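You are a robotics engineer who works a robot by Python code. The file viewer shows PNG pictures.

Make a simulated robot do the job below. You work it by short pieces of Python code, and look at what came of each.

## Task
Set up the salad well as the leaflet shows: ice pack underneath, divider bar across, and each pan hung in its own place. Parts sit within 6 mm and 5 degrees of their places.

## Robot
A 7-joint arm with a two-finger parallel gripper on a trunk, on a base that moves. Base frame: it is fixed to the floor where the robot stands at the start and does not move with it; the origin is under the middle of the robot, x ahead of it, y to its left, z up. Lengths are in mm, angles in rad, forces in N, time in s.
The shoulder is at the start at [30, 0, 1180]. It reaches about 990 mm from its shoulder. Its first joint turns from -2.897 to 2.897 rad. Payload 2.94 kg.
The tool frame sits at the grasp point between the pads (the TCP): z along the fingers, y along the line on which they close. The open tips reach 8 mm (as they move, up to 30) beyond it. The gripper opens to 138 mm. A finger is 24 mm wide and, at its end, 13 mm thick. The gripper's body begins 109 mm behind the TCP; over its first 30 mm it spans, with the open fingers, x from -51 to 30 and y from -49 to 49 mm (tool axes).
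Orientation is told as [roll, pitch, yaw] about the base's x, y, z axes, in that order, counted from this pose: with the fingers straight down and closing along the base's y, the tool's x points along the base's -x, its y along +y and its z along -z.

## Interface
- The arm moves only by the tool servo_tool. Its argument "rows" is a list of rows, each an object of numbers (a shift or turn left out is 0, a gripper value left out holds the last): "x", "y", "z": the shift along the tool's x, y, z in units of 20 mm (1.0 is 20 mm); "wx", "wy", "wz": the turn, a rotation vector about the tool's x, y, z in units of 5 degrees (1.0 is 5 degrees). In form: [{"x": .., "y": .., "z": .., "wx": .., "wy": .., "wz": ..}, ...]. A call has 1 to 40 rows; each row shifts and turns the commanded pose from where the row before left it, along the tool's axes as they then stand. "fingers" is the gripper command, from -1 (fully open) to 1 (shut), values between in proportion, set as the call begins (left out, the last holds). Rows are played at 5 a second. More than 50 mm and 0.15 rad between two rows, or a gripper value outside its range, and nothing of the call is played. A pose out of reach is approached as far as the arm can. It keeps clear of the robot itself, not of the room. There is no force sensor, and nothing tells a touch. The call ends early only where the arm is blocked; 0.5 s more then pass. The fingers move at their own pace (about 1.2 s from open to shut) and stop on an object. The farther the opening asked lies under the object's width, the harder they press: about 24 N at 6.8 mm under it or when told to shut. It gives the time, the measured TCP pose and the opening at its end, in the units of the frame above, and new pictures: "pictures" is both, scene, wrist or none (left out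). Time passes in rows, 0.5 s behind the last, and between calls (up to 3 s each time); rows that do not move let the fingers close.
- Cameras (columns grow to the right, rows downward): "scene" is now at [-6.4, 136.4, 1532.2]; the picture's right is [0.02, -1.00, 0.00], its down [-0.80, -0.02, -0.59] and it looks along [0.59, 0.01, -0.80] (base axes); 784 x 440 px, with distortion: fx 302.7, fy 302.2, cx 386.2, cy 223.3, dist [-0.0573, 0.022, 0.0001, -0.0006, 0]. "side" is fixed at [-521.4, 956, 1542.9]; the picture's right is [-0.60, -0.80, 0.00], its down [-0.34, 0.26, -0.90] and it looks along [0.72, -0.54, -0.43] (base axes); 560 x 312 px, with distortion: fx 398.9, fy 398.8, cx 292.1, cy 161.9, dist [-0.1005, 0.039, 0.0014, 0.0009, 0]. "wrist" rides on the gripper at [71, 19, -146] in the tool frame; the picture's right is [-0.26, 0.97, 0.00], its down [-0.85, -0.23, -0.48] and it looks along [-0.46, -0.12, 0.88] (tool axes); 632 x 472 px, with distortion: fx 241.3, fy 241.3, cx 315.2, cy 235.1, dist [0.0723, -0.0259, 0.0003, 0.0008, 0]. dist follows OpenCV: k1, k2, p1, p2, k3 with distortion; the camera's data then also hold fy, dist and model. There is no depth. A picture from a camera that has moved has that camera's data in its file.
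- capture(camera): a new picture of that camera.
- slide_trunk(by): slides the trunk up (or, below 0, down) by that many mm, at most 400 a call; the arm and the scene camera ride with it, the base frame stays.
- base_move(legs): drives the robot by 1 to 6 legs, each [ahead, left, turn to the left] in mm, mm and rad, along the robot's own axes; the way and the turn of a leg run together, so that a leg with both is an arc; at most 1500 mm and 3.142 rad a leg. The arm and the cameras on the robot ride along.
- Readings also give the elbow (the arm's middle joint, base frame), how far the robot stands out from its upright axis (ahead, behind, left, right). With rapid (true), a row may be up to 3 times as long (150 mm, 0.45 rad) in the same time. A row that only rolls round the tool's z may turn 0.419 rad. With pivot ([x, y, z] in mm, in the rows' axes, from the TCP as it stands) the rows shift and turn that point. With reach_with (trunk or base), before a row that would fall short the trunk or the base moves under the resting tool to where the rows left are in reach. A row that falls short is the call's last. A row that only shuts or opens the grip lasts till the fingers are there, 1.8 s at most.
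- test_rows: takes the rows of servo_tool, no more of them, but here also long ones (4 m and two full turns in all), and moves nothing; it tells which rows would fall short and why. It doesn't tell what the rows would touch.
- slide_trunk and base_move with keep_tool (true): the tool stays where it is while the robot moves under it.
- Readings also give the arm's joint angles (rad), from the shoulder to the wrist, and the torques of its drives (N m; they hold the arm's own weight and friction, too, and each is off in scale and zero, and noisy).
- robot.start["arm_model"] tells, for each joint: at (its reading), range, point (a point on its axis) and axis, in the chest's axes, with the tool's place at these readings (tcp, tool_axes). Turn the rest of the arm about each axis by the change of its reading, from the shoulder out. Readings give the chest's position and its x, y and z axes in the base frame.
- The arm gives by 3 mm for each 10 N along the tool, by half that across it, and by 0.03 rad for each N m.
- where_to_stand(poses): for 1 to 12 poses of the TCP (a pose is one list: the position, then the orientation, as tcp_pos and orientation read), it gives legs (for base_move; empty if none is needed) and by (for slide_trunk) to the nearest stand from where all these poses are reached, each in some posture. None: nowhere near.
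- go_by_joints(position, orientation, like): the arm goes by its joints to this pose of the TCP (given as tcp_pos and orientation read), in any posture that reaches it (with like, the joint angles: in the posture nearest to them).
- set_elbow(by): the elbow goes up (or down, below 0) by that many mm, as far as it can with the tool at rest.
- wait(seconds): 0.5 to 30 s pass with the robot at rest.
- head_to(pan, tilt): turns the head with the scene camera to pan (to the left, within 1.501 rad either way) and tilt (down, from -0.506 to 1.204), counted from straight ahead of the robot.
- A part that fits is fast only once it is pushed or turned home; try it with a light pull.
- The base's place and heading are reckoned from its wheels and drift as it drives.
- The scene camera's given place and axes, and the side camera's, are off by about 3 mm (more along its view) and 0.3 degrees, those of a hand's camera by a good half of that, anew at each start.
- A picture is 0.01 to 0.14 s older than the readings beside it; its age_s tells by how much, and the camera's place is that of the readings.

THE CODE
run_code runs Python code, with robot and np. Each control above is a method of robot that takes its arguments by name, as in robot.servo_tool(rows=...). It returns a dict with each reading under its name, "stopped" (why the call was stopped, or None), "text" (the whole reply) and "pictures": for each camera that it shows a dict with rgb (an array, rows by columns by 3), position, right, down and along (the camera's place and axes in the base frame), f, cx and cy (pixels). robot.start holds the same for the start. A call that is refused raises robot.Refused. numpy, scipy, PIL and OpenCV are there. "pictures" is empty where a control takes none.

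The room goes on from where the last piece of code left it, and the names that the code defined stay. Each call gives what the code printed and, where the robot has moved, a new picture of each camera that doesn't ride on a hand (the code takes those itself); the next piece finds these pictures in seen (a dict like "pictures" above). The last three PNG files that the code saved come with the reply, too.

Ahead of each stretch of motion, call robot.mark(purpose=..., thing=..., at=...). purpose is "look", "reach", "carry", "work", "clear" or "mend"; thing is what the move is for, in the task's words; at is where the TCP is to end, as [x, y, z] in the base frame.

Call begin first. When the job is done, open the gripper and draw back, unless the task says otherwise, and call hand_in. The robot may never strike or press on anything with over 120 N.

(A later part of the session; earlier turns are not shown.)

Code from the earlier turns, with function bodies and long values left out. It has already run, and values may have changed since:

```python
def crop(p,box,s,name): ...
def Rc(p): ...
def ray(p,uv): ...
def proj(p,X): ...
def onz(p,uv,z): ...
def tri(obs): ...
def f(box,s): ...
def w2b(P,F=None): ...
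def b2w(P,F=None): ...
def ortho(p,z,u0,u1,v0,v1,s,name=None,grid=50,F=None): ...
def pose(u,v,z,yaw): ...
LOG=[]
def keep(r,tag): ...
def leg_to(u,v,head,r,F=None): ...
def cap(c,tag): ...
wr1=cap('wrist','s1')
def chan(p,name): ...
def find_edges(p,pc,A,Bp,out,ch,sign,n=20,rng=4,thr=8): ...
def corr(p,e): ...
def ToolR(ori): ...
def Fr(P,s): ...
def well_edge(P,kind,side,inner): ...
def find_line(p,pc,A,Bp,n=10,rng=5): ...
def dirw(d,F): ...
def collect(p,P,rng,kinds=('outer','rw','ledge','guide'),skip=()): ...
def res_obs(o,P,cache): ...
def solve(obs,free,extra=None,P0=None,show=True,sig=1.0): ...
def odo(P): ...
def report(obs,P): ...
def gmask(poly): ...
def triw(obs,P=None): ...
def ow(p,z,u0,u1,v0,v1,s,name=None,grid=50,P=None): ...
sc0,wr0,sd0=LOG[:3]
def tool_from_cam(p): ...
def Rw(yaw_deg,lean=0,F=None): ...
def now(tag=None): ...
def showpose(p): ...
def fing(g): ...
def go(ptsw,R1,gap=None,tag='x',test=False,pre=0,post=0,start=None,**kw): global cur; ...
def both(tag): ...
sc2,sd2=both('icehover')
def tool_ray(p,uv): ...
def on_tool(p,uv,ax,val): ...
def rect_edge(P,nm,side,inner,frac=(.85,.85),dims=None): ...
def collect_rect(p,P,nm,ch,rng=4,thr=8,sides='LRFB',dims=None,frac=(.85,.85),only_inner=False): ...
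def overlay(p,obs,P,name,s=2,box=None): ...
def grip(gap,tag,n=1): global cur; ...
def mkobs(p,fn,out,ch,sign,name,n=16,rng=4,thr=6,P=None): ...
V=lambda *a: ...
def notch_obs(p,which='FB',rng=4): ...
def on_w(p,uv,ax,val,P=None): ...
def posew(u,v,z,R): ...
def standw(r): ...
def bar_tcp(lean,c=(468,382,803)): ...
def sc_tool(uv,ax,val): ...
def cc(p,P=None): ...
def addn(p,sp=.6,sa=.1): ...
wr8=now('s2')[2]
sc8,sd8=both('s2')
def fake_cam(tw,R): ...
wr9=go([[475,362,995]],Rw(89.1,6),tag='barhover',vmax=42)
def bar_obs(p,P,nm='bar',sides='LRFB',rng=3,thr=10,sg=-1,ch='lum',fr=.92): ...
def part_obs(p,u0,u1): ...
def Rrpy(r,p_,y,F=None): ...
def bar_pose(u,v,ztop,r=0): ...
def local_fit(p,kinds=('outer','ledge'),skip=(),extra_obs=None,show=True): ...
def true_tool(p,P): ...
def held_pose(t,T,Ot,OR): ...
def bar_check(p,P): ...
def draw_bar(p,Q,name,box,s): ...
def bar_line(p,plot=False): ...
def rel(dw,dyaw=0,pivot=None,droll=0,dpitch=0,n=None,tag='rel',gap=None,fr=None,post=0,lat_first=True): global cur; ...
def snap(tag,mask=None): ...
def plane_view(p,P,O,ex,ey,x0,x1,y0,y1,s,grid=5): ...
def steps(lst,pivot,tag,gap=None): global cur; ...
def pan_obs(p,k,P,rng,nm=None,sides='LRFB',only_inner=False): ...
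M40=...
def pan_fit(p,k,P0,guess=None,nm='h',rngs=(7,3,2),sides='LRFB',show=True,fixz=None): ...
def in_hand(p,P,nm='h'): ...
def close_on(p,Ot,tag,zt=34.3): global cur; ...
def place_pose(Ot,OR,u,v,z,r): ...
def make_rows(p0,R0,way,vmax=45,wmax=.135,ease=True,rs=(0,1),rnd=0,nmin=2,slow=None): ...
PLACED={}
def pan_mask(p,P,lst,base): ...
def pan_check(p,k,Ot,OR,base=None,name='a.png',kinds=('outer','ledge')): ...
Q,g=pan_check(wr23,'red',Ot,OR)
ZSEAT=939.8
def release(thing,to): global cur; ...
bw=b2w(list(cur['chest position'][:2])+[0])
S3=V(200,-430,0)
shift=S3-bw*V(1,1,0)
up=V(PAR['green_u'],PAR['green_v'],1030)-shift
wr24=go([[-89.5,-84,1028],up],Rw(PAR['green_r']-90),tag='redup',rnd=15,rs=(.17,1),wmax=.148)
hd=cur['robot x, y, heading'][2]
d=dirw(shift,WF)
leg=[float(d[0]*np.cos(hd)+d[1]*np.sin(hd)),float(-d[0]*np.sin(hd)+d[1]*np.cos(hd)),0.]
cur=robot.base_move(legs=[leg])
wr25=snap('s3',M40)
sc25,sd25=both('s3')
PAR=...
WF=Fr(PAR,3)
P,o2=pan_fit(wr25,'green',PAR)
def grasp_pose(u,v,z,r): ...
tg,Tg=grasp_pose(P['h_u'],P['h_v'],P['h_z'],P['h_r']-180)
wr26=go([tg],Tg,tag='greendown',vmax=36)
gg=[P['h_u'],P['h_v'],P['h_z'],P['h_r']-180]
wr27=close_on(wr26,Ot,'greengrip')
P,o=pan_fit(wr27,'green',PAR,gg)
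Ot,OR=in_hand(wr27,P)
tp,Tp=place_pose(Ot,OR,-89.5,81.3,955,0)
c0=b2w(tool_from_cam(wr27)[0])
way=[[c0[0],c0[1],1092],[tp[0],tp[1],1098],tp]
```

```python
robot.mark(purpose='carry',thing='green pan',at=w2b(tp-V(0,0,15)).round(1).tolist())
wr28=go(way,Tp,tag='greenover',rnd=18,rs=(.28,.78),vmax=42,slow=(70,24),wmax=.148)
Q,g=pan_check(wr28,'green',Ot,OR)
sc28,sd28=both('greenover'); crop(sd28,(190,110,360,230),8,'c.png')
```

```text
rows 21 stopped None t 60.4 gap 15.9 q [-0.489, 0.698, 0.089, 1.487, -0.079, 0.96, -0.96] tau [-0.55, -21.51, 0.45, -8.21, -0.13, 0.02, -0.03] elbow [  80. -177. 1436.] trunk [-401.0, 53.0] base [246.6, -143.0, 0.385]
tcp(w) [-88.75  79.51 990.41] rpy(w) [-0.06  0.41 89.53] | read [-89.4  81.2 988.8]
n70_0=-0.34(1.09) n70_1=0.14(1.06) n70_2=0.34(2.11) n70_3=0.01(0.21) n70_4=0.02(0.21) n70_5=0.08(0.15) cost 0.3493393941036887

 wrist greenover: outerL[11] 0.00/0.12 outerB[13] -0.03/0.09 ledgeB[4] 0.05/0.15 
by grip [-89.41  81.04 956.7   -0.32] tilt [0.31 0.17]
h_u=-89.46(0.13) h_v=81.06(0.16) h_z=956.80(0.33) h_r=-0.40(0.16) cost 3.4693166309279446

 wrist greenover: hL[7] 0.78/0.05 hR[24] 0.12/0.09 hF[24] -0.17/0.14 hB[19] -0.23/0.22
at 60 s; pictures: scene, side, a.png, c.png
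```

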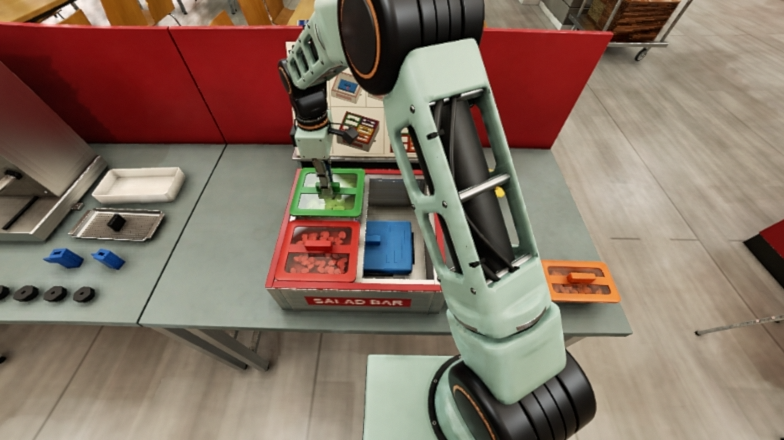

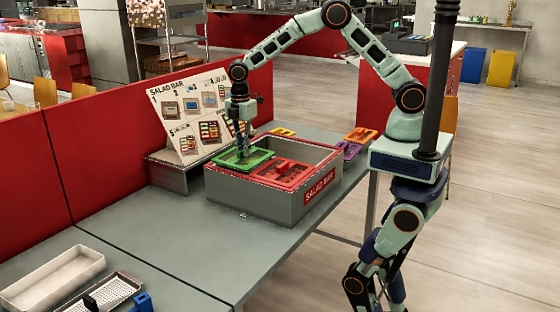

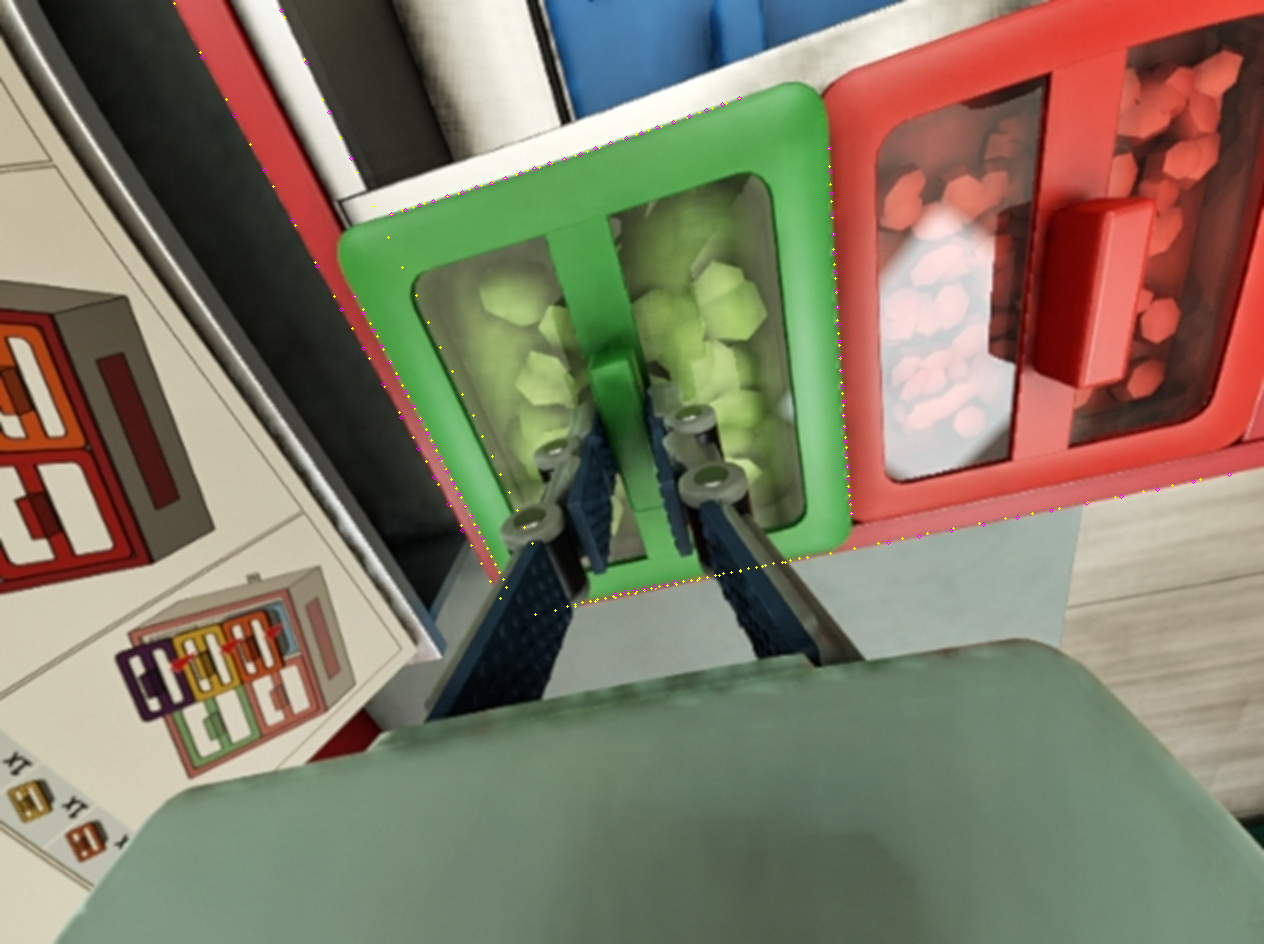

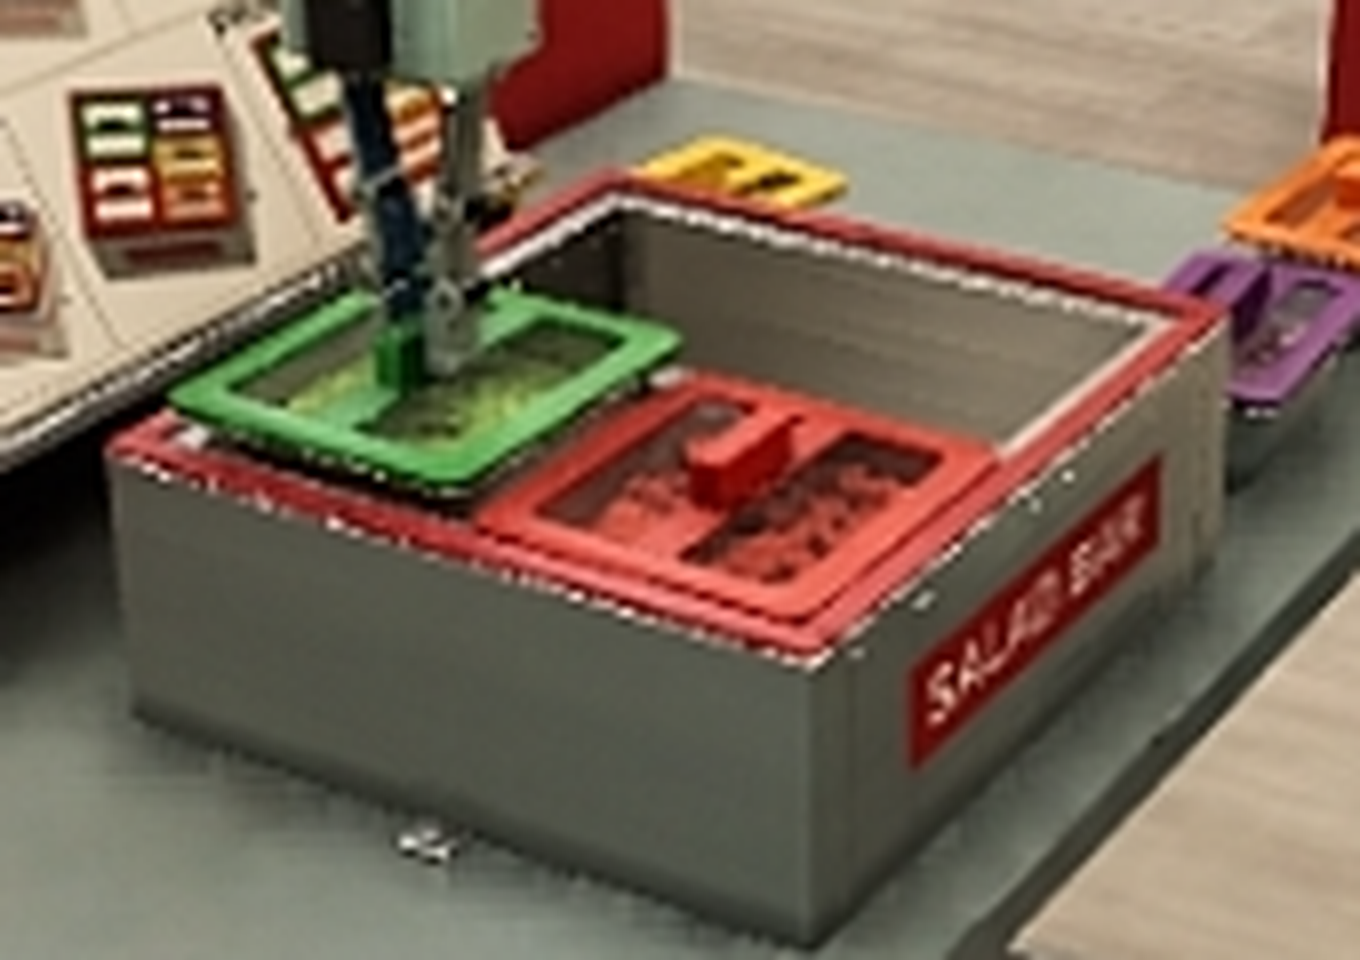

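```python
wr29=steps([(.2,.4,-5,.2),(.2,.4,-11,.2),(.2,.4,-16,.2),(.2,.4,-18.7,.2)],Ot,'greenseat')
Q,g=pan_check(wr29,'green',Ot,OR)
sc29,sd29=both('greenseat'); crop(sd29,(190,110,360,230),8,'c.png'); crop(sc29,(255,155,415,305),8,'b.png')
```

```text
rows 4 stopped None t 61.4 gap 15.9 tau [0.12, -19.28, 0.62, -7.51, -0.01, 0.0, -0.17]
tcp(w) [-89.08  80.75 973.06] rpy(w) [ 0.01  0.19 90.08] | read [-88.8  80.3 973.2]
n73_0=-0.15(1.23) n73_1=-0.28(1.25) n73_2=0.06(2.76) n73_3=0.02(0.20) n73_4=0.01(0.22) n73_5=0.06(0.12) cost 0.14348946044101377

 wrist greenseat: outerL[15] 0.00/0.06 outerB[13] 0.02/0.10 
by grip [-89.4   81.92 939.37   0.24] tilt [0.11 0.1 ]
h_u=-89.60(0.12) h_v=81.80(0.16) h_z=940.15(0.25) h_r=0.23(0.16) cost 1.0766649831995698

 wrist greenseat: hL[7] 0.19/0.03 hR[24] 0.09/0.08 hF[24] -0.11/0.11 hB[19] -0.14/0.04
at 61 s; pictures: scene, side, a.png, c.png, b.png
```

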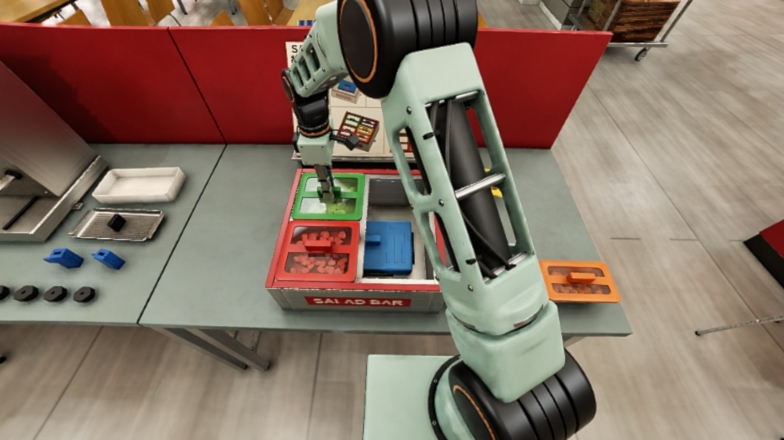

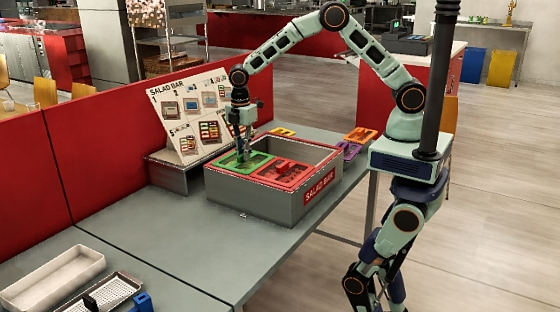

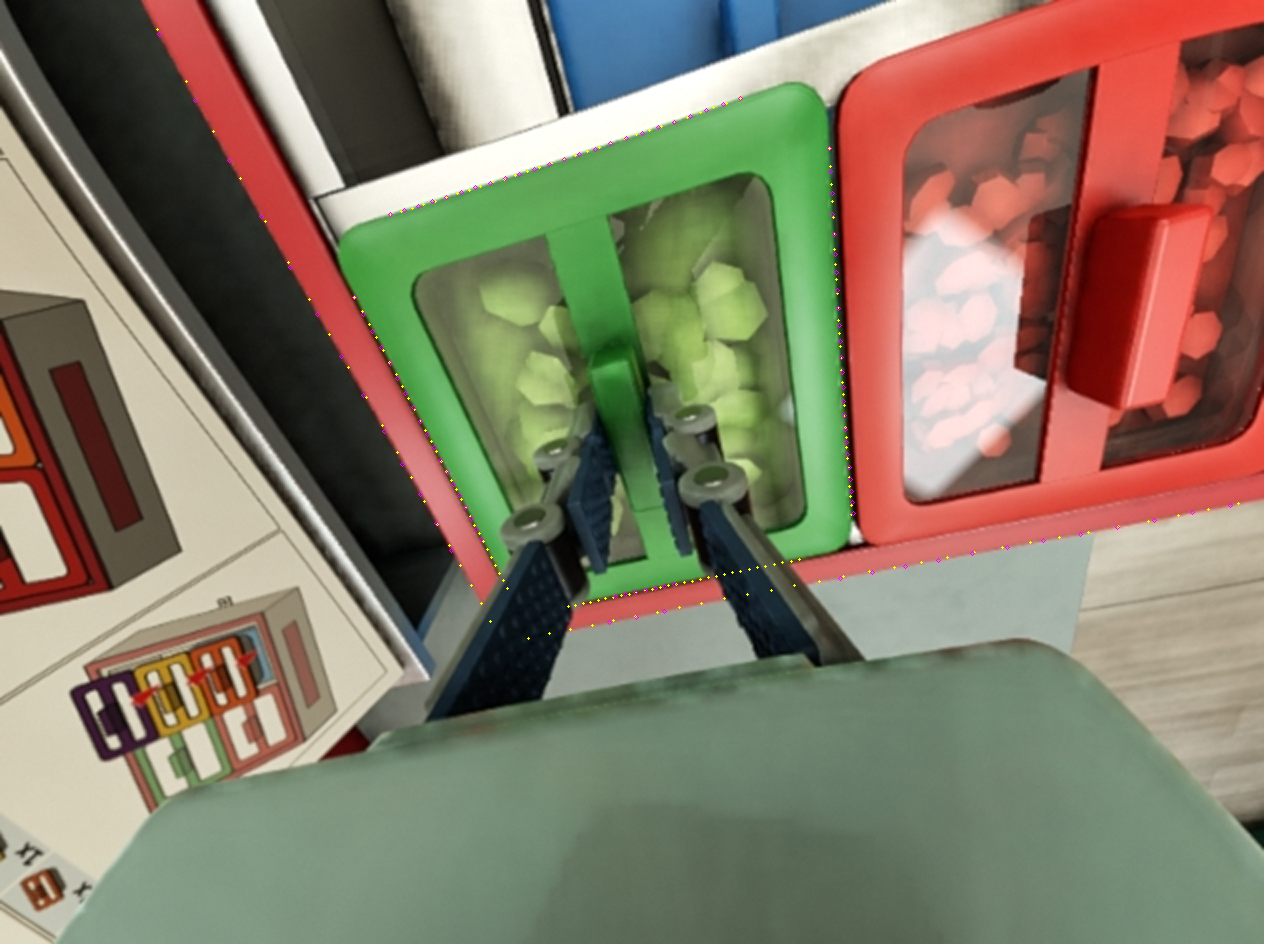

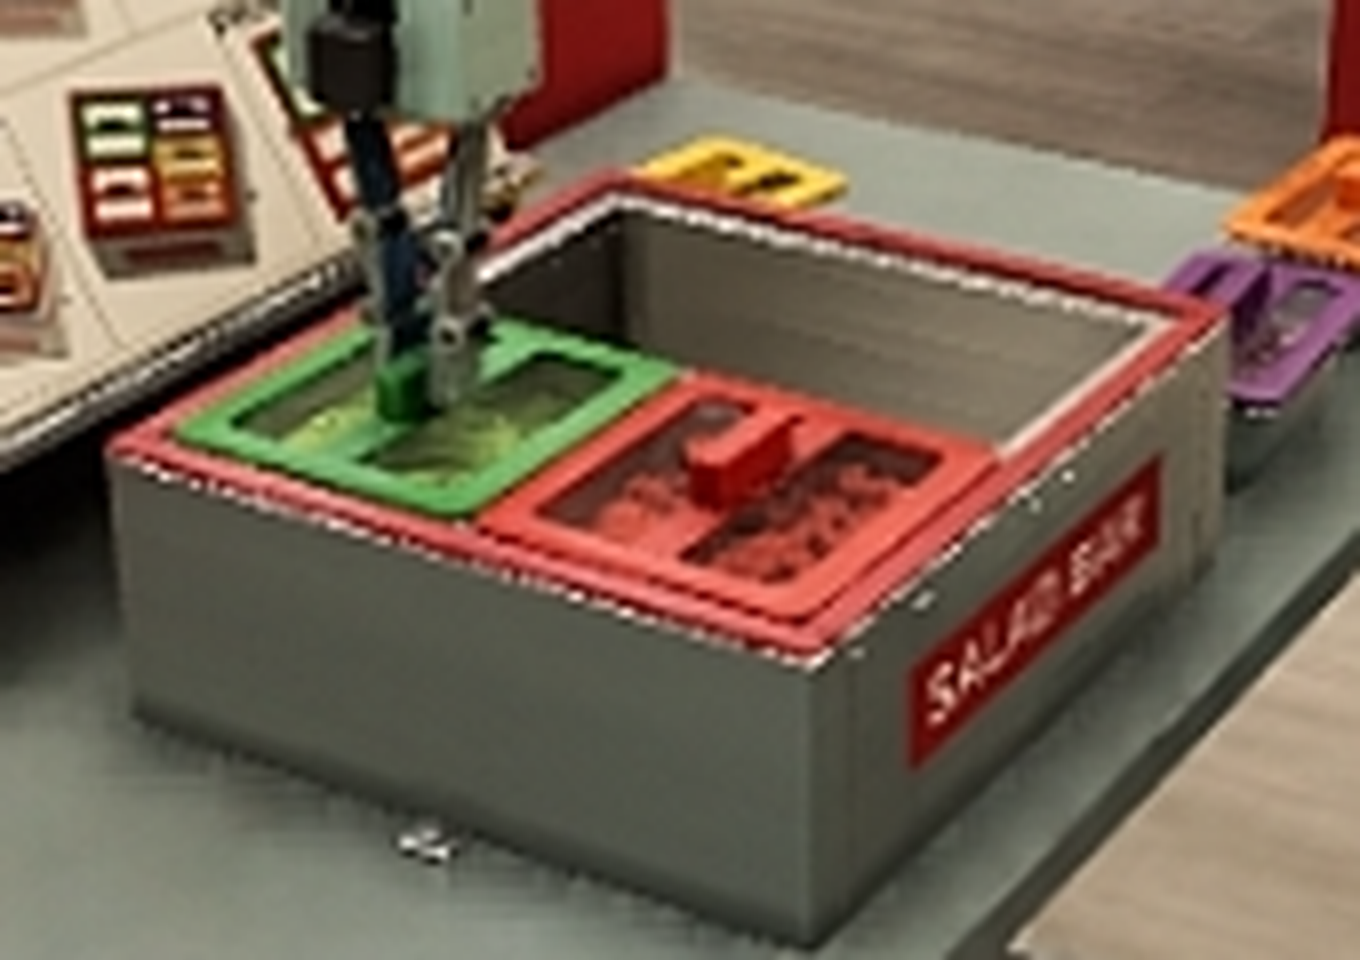

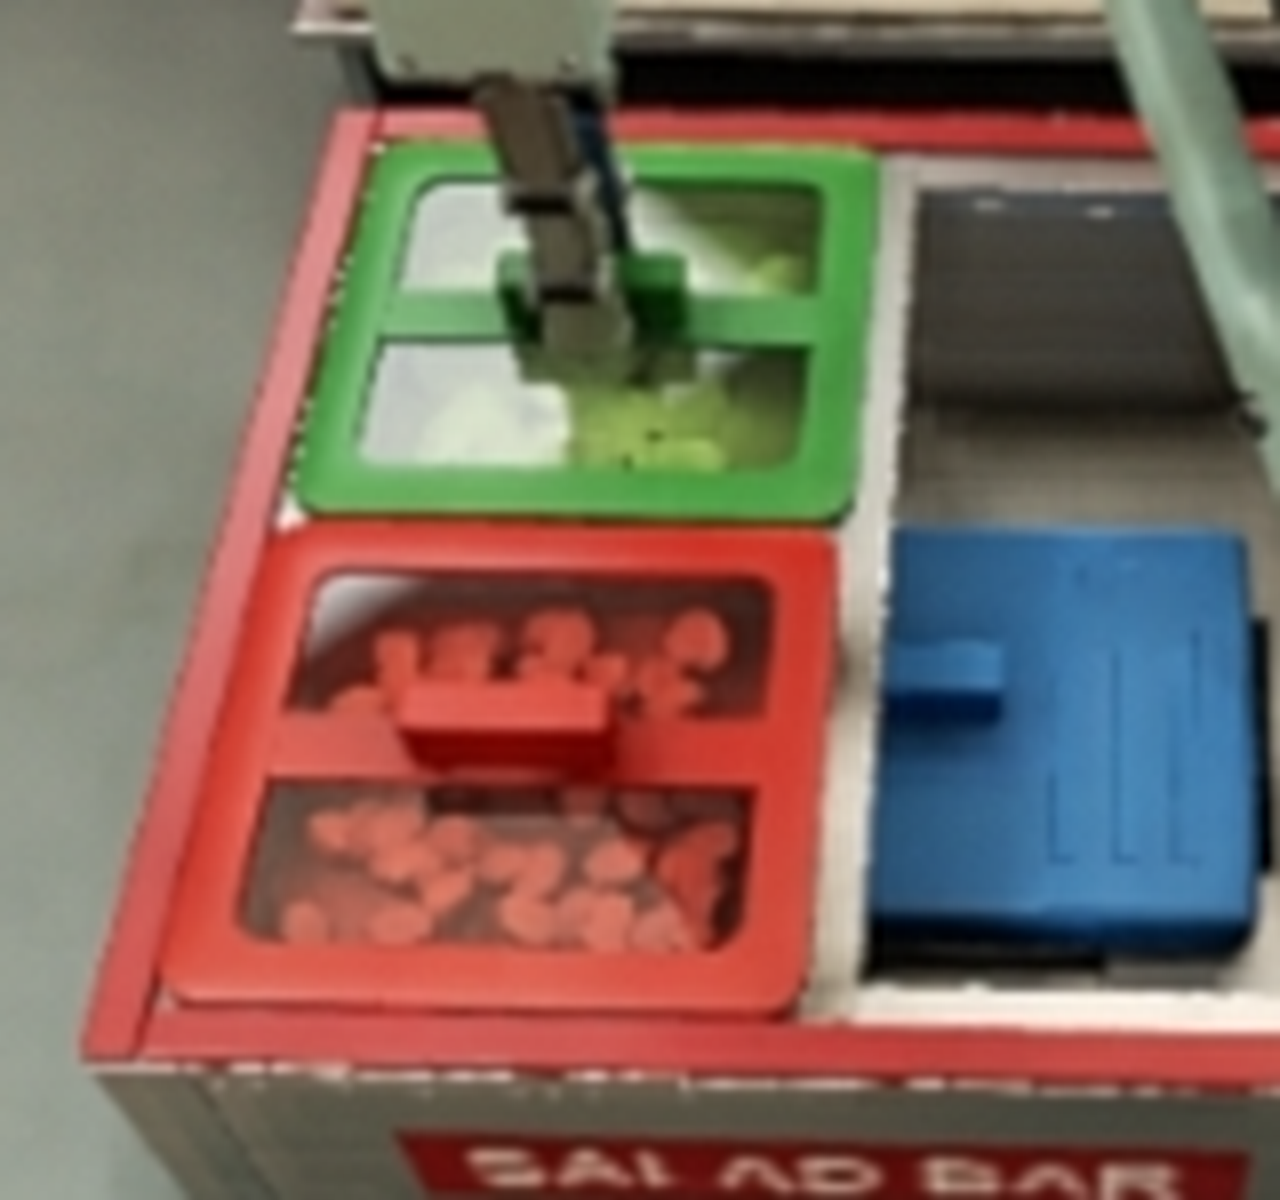

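```python
PLACED['green']=[Q['h_u'],Q['h_v'],ZSEAT,Q['h_r']]
def refit(k,vs):
    global PAR
    PAR[k+'_z']=867.6
    for rng in (4,2.5):
        o=[]
        for p in vs: o+=pan_obs(p,k,PAR,rng)
        PAR=solve(o,[k+'_u',k+'_v',k+'_r'],show=rng<3)
    report(o,PAR)
refit('orange',[sc25,sc2,wr1,wr0]); refit('yellow',[sc25,sc8,wr8,wr9])
def to_pan(k,prev,zc=1012):
    global cur
    tg,Tg=grasp_pose(PAR[k+'_u'],PAR[k+'_v'],PAR[k+'_z'],PAR[k+'_r'])
    c0=b2w(now()[0]); d=tg-c0; d[2]=0; d/=np.linalg.norm(d)
    way=[[c0[0],c0[1],zc+6],list(tg*V(1,1,0)-8*d+V(0,0,zc-12)),tg]
    kw=dict(rnd=17,rs=(.1,.8),vmax=46)
    p0,R0,_=now(); rows,tr=make_rows(p0,R0,([w2b(q) for q in way],Tg),**kw)
    tx=robot.test_rows(rows=rows)['text']; print(tx,b2w(tr).round().tolist()); assert 'every row' in tx
    release(prev+' pan',way[0])
    robot.mark(purpose='reach',thing=k+' pan',at=w2b(tg).round(1).tolist())
    p=go(way,Tg,tag=k+'down',**kw); p['mask']=M40; p['id']=len(LOG)-1
    return p
wr30=to_pan('orange','green')
P,o=pan_fit(wr30,'orange',PAR); Ot,OR=in_hand(wr30,P); overlay(wr30,o,P,'a.png')
```

```text
orange_u=532.24(0.25) orange_v=-116.62(0.25) orange_r=-1.06(0.31) cost 6.775951572995831

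 scene s3: orangeL[24] 0.14/0.07 orangeR[24] -0.03/0.02 orangeF[24] 0.22/0.10 orangeB[24] -0.37/0.04 
 scene icehover: orangeL[24] 0.08/0.17 orangeR[24] 0.04/0.04 orangeF[24] -0.62/0.07 orangeB[24] 0.44/0.13 
 wrist s1: orangeL[24] 0.04/0.15 orangeR[20] 0.06/0.04 orangeF[22] 0.17/0.06 orangeB[24] -0.14/0.14 
 wrist start: orangeL[24] -0.11/0.28 orangeR[15] 0.12/0.04 orangeF[7] -0.35/0.05 orangeB[24] 0.17/0.20 
yellow_u=327.74(0.18) yellow_v=220.47(0.18) yellow_r=-9.74(0.22) cost 6.958099005573874

 scene s3: yellowL[24] -0.37/0.09 yellowR[24] 0.29/0.04 yellowF[24] 0.04/0.09 yellowB[24] -0.04/0.08 
 scene s2: yellowL[24] -0.03/0.01 yellowR[24] -0.24/0.05 yellowF[24] -0.01/0.11 yellowB[24] 0.05/0.05 
 wrist s2: yellowL[13] -0.33/0.10 yellowR[24] -0.36/0.15 yellowF[23] -0.47/0.12 yellowB[15] -0.15/0.05 
 wrist barhover: yellowL[21] -0.18/0.03 yellowR[24] -0.16/0.19 yellowF[24] 0.27/0.20 yellowB[16] 0.07/0.07 
every row is in reach [[-89.0, 81.0, 991.0], [-70.0, 75.0, 1016.0], [-27.0, 61.0, 1016.0], [16.0, 47.0, 1015.0], [59.0, 34.0, 1014.0], [101.0, 20.0, 1012.0], [144.0, 6.0, 1011.0], [187.0, -7.0, 1010.0], [230.0, -21.0, 1009.0], [273.0, -35.0, 1007.0], [316.0, -48.0, 1006.0], [359.0, -62.0, 1005.0], [402.0, -76.0, 1004.0], [444.0, -89.0, 1002.0], [487.0, -103.0, 1001.0], [524.0, -115.0, 985.0], [529.0, -116.0, 940.0], [531.0, -117.0, 913.0], [532.0, -117.0, 902.0]]
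released 39.6 62.2
rows 19 stopped None t 66.5 gap 39.6 q [0.752, 0.602, -0.134, 2.018, 0.148, 0.532, -2.548] tau [-0.09, -15.72, -0.9, -4.3, -0.02, -0.04, -0.07] elbow [ 366. -236. 1460.] trunk [-401.0, 53.0] base [246.6, -143.0, 0.385]
tcp(w) [ 535.18 -117.75  902.2 ] rpy(w) [ 0.1   0.05 89.19] | read [ 534.6 -116.4  903.7]
h_u=531.41(0.12) h_v=-115.89(0.21) h_z=867.46(0.29) h_r=-1.11(0.24) cost 0.47777401717228907

 wrist orangedown: hL[17] -0.13/0.17 hR[24] -0.05/0.04 hF[12] 0.11/0.06 hB[11] 0.12/0.06 
in hand [-3.83 -1.86 34.74] turn 0.3
at 66 s; pictures: scene, side, a.png
```

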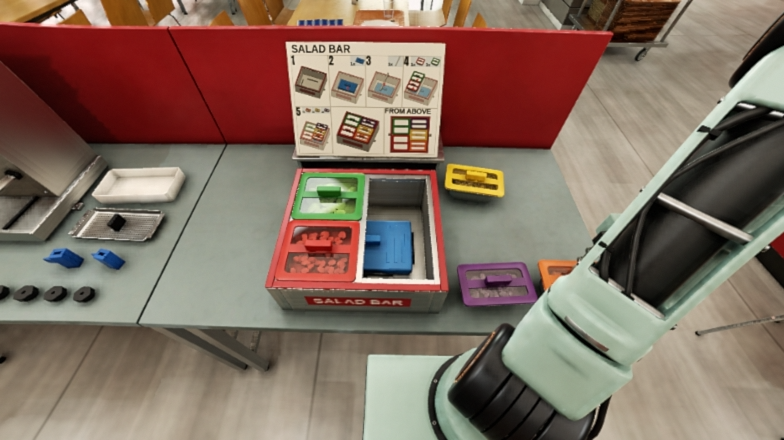

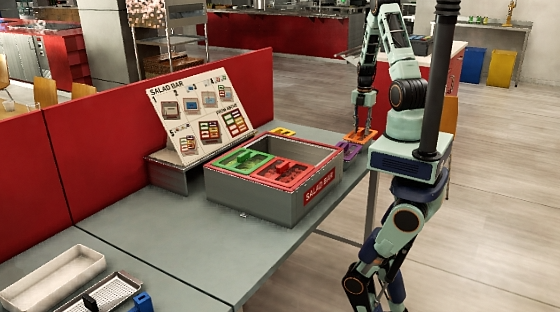

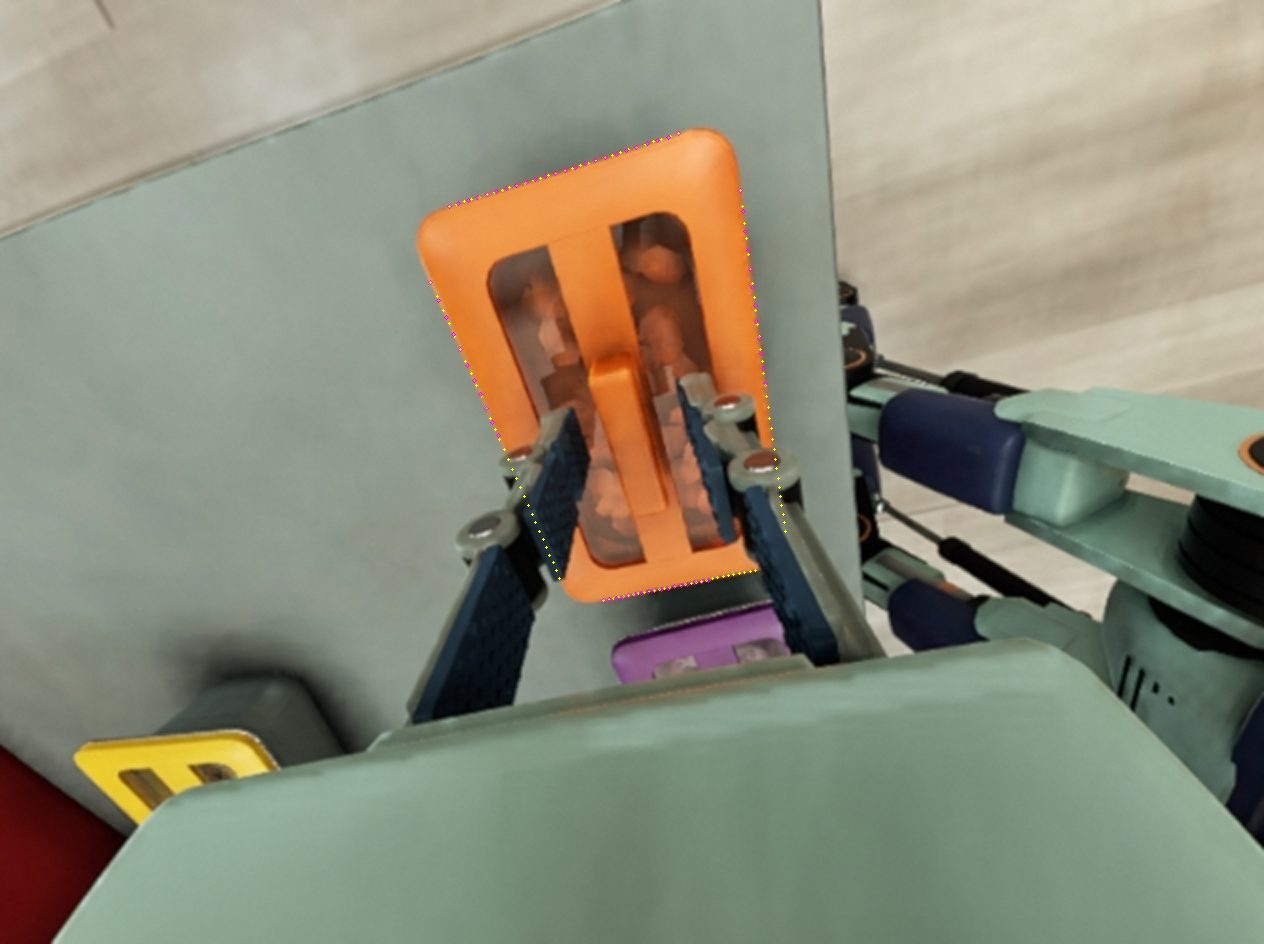

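```python
sc30,sd30=both('orangedown')
for rng in (3,2):
    o=collect(sc30,PAR,rng,kinds=('outer',)); o+=collect(sc30,PAR,rng,kinds=('rw',),skip=[('rw','L'),('rw','F'),('rw','B')])
    PAR=solve(o,['o3x','o3y','t3'])
report(o,PAR); WF=Fr(PAR,3)
wr31=close_on(wr30,Ot*V(.75,1,1),'orangegrip')
P,o=pan_fit(wr31,'orange',PAR); Ot,OR=in_hand(wr31,P); overlay(wr31,o,P,'a.png')
tp,Tp=place_pose(Ot,OR,89.5,-109.3,955,0); print(tp)
c0=b2w(tool_from_cam(wr31)[0])
way=[[c0[0],c0[1],1000],[c0[0]-90,c0[1],1072],[tp[0],tp[1],1080],tp]
kw=dict(rnd=16,rs=(.2,.8),vmax=42,slow=(70,24))
go(way,Tp,test=True,**kw)
```

```text
o3x=566.67(0.51) o3y=208.70(0.40) t3=22.23(0.18) cost 0.7719954134286195
o3x=566.67(0.51) o3y=208.71(0.40) t3=22.22(0.18) cost 0.7676319416152653

 scene orangedown: outerL[24] -0.01/0.10 outerR[24] -0.01/0.11 outerF[24] -0.02/0.14 outerB[24] -0.07/0.11 rwR[24] 0.07/0.15 
stopped None t 67.3 gap 16.0 tau [-0.16, -15.49, -0.29, -4.73, 0.13, 0.36, -0.16]
tcp(w) [ 531.18 -118.21  902.2 ] rpy(w) [-0.03  0.17 89.05] | read [ 530.8 -117.6  901.5]
h_u=531.06(0.12) h_v=-117.05(0.15) h_z=867.31(0.30) h_r=-0.99(0.19) cost 0.2391515963329876

 wrist orangegrip: hL[11] -0.09/0.12 hR[24] -0.02/0.07 hF[23] 0.05/0.06 hB[14] 0.05/0.06 
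in hand [-0.24 -1.14 34.9 ] turn 0.04
[  89.64147574 -110.45837425  989.8987067 ]
19 every row is in reach
[[531.0, -118.0, 919.0], [531.0, -118.0, 952.0], [528.0, -118.0, 993.0], [501.0, -118.0, 1024.0], [468.0, -118.0, 1050.0], [433.0, -118.0, 1070.0], [391.0, -117.0, 1073.0], [350.0, -116.0, 1074.0], [308.0, -115.0, 1075.0], [266.0, -114.0, 1076.0], [225.0, -113.0, 1077.0], [183.0, -113.0, 1078.0], [142.0, -112.0, 1079.0], [105.0, -111.0, 1078.0], [90.0, -110.0, 1058.0], [90.0, -110.0, 1034.0], [90.0, -110.0, 1010.0], [90.0, -110.0, 996.0], [90.0, -110.0, 990.0]]
at 67 s; pictures: scene, side, a.png
```

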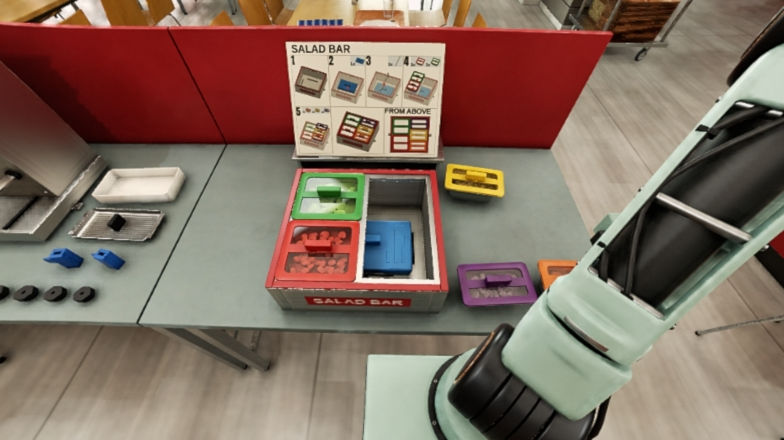

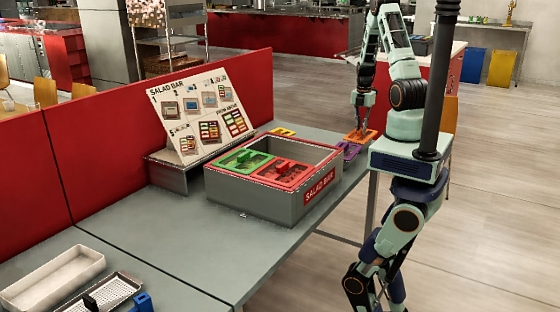

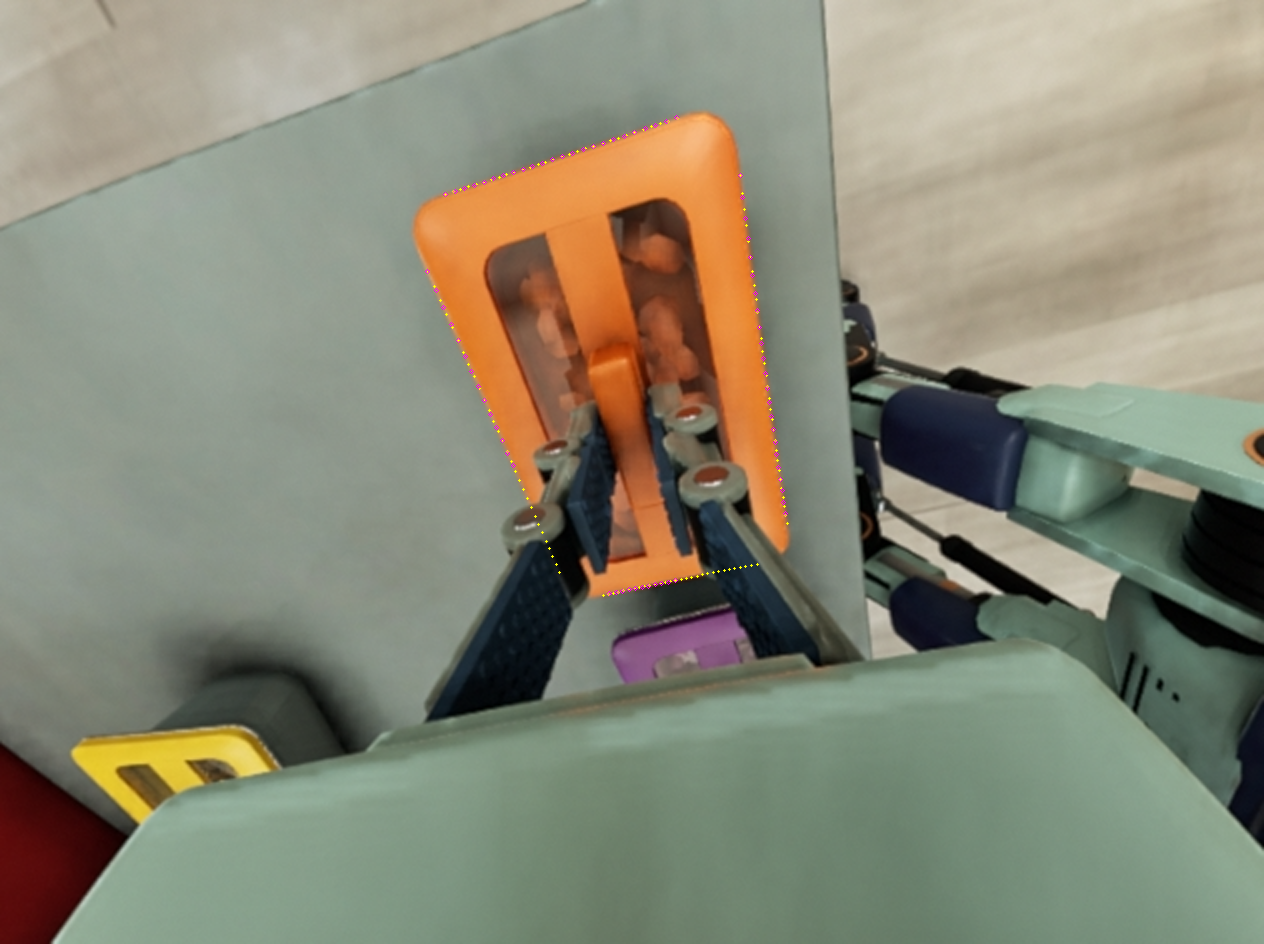

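```python
robot.mark(purpose='carry',thing='orange pan',at=w2b(tp-V(0,0,15)).round(1).tolist())
wr32=go(way,Tp,tag='orangeover',**kw)
Q,g=pan_check(wr32,'orange',Ot,OR)
sc32,sd32=both('orangeover'); crop(sd32,(190,110,360,230),8,'c.png')
```

```text
rows 19 stopped None t 73.5 gap 16.0 q [0.681, 0.33, 1.157, 2.389, -0.497, 0.679, -0.717] tau [0.41, -7.42, 2.82, -6.02, 0.03, 0.06, -0.13] elbow [ 262. -282. 1518.] trunk [-401.0, 53.0] base [246.6, -143.0, 0.385]
tcp(w) [  89.05 -107.93  991.29] rpy(w) [ 0.08  0.07 89.97] | read [  88.1 -109.9  991.2]
n80_0=1.13(0.95) n80_1=0.60(0.94) n80_2=-0.20(0.62) n80_3=0.18(0.15) n80_4=-0.05(0.17) n80_5=0.13(0.14) cost 2.747746869030746

 wrist orangeover: outerR[19] -0.12/0.16 outerF[14] 0.03/0.13 outerB[13] -0.31/0.10 ledgeR[15] 0.12/0.14 ledgeB[11] 0.34/0.06 
by grip [  88.71 -107.86  956.62   -0.21] tilt [ 0.07 -0.18]
h_u=88.56(0.12) h_v=-107.84(0.16) h_z=956.78(0.30) h_r=-0.01(0.20) cost 0.6359949992298373

 wrist orangeover: hL[11] 0.01/0.05 hR[24] 0.02/0.07 hF[23] -0.05/0.10 hB[14] -0.05/0.24
at 74 s; pictures: scene, side, a.png, c.png
```

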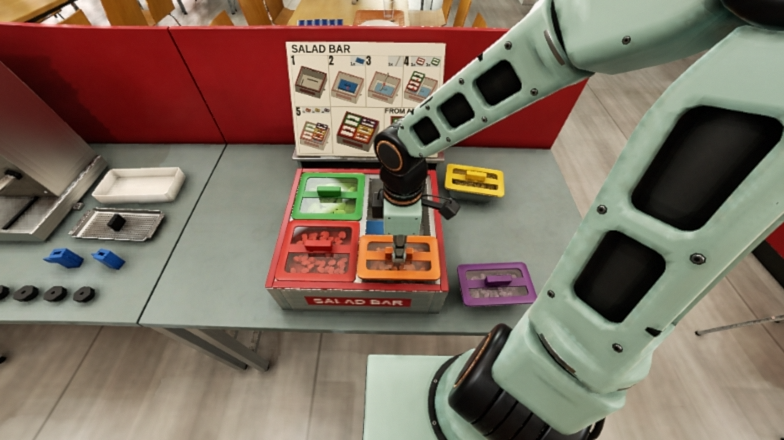

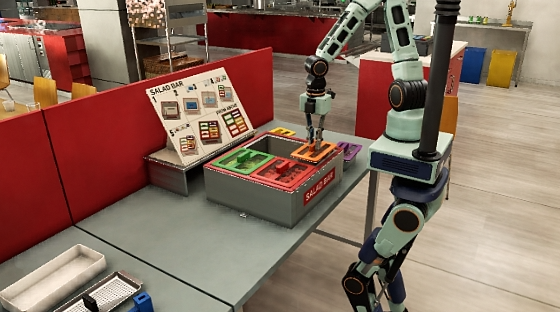

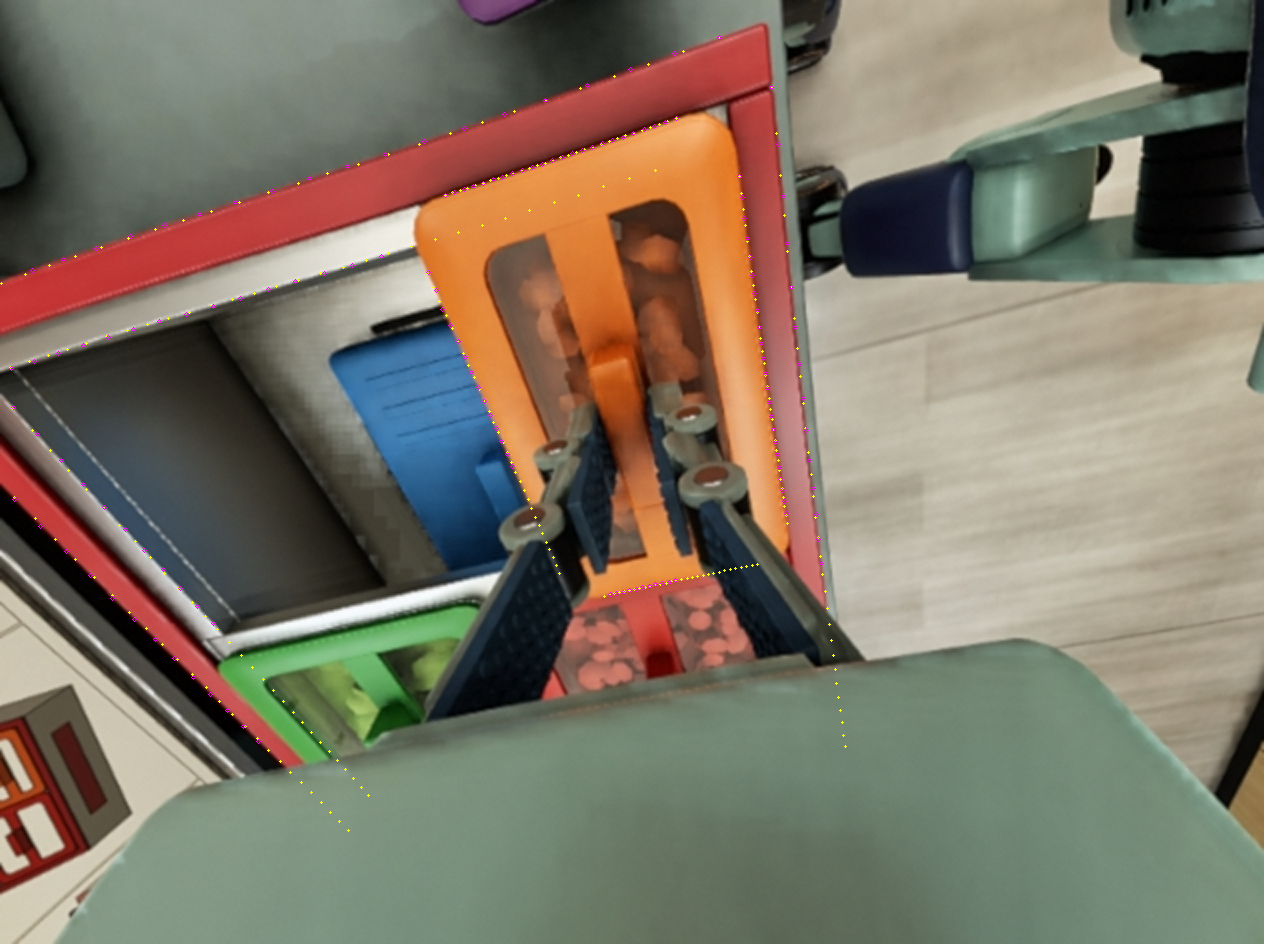

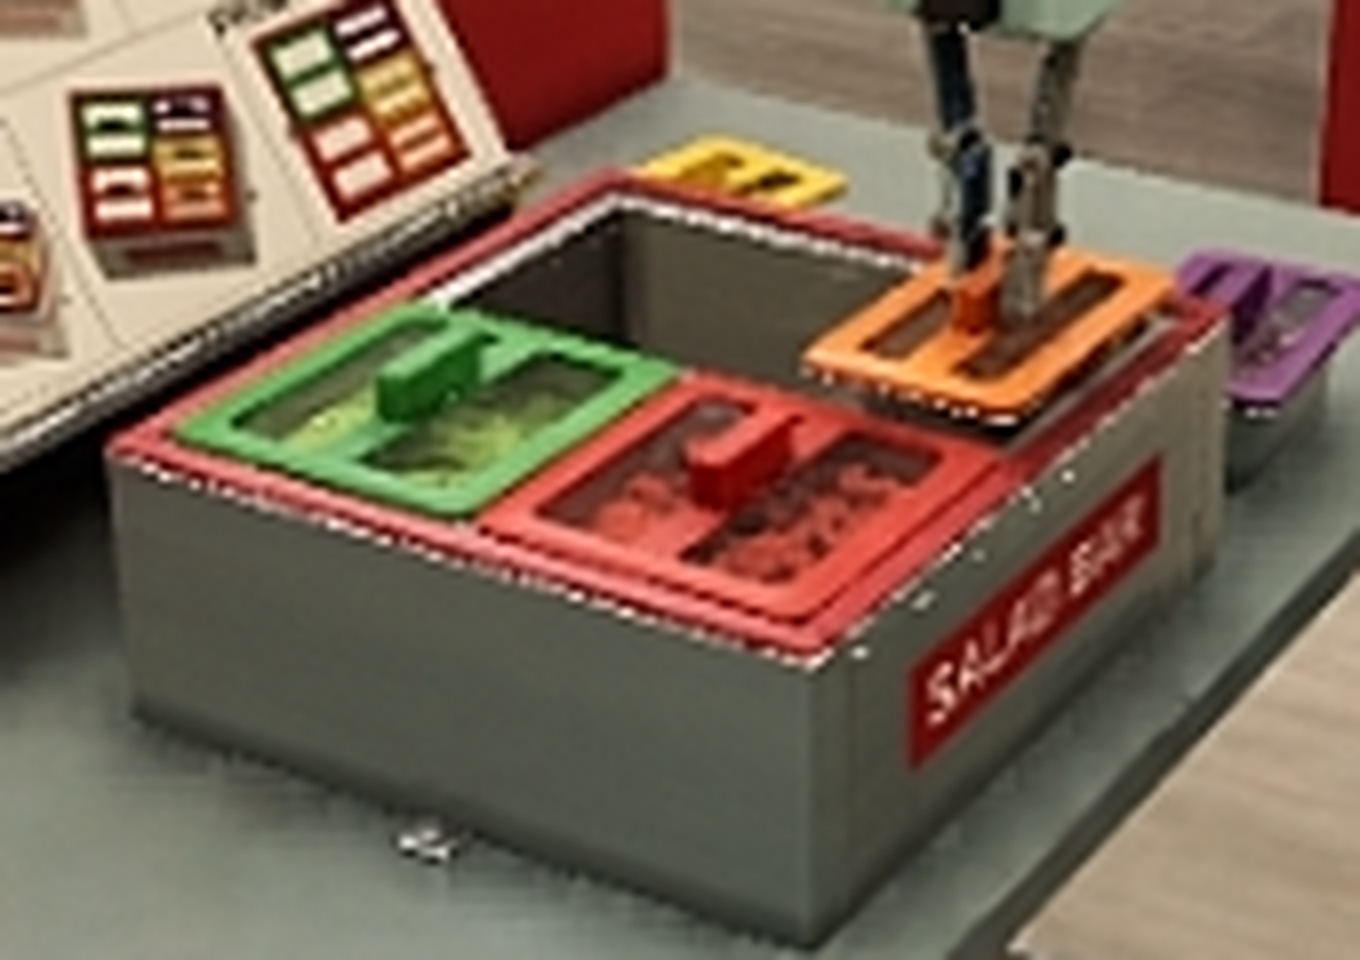

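```python
wr33=steps([(.5,-.8,-5,0),(.5,-1,-11,0),(.5,-1.4,-14.5,0),(.5,-2.3,-16.3,0),(.5,-2.3,-18.5,0)],Ot,'orangeseat')
Q,g=pan_check(wr33,'orange',Ot,OR)
sc33,sd33=both('orangeseat'); crop(sd33,(190,110,360,230),8,'c.png'); crop(sc33,(300,185,460,305),8,'b.png')
```

```text
rows 5 stopped None t 74.9 gap 16.0 tau [0.19, -6.6, 2.13, -4.73, -0.12, 0.0, -0.15]
tcp(w) [  89.83 -111.48  973.45] rpy(w) [ 0.16  0.32 89.92] | read [  89.6 -110.1  973.3]
n83_0=-0.46(0.89) n83_1=0.97(0.89) n83_2=-0.76(0.61) n83_3=0.08(0.15) n83_4=-0.07(0.17) n83_5=0.08(0.14) cost 2.4365079575172968

 wrist orangeseat: outerR[18] -0.18/0.12 outerF[13] -0.02/0.12 outerB[10] -0.28/0.09 ledgeR[14] 0.18/0.13 ledgeB[9] 0.29/0.08 
by grip [  89.72 -109.71  939.58   -0.22] tilt [ 0.24 -0.18]
h_u=89.59(0.12) h_v=-109.61(0.16) h_z=939.61(0.30) h_r=-0.05(0.20) cost 0.5167114889780616

 wrist orangeseat: hL[11] -0.01/0.04 hR[24] -0.02/0.10 hF[23] 0.02/0.10 hB[14] 0.03/0.09
at 75 s; pictures: scene, side, a.png, c.png, b.png
```

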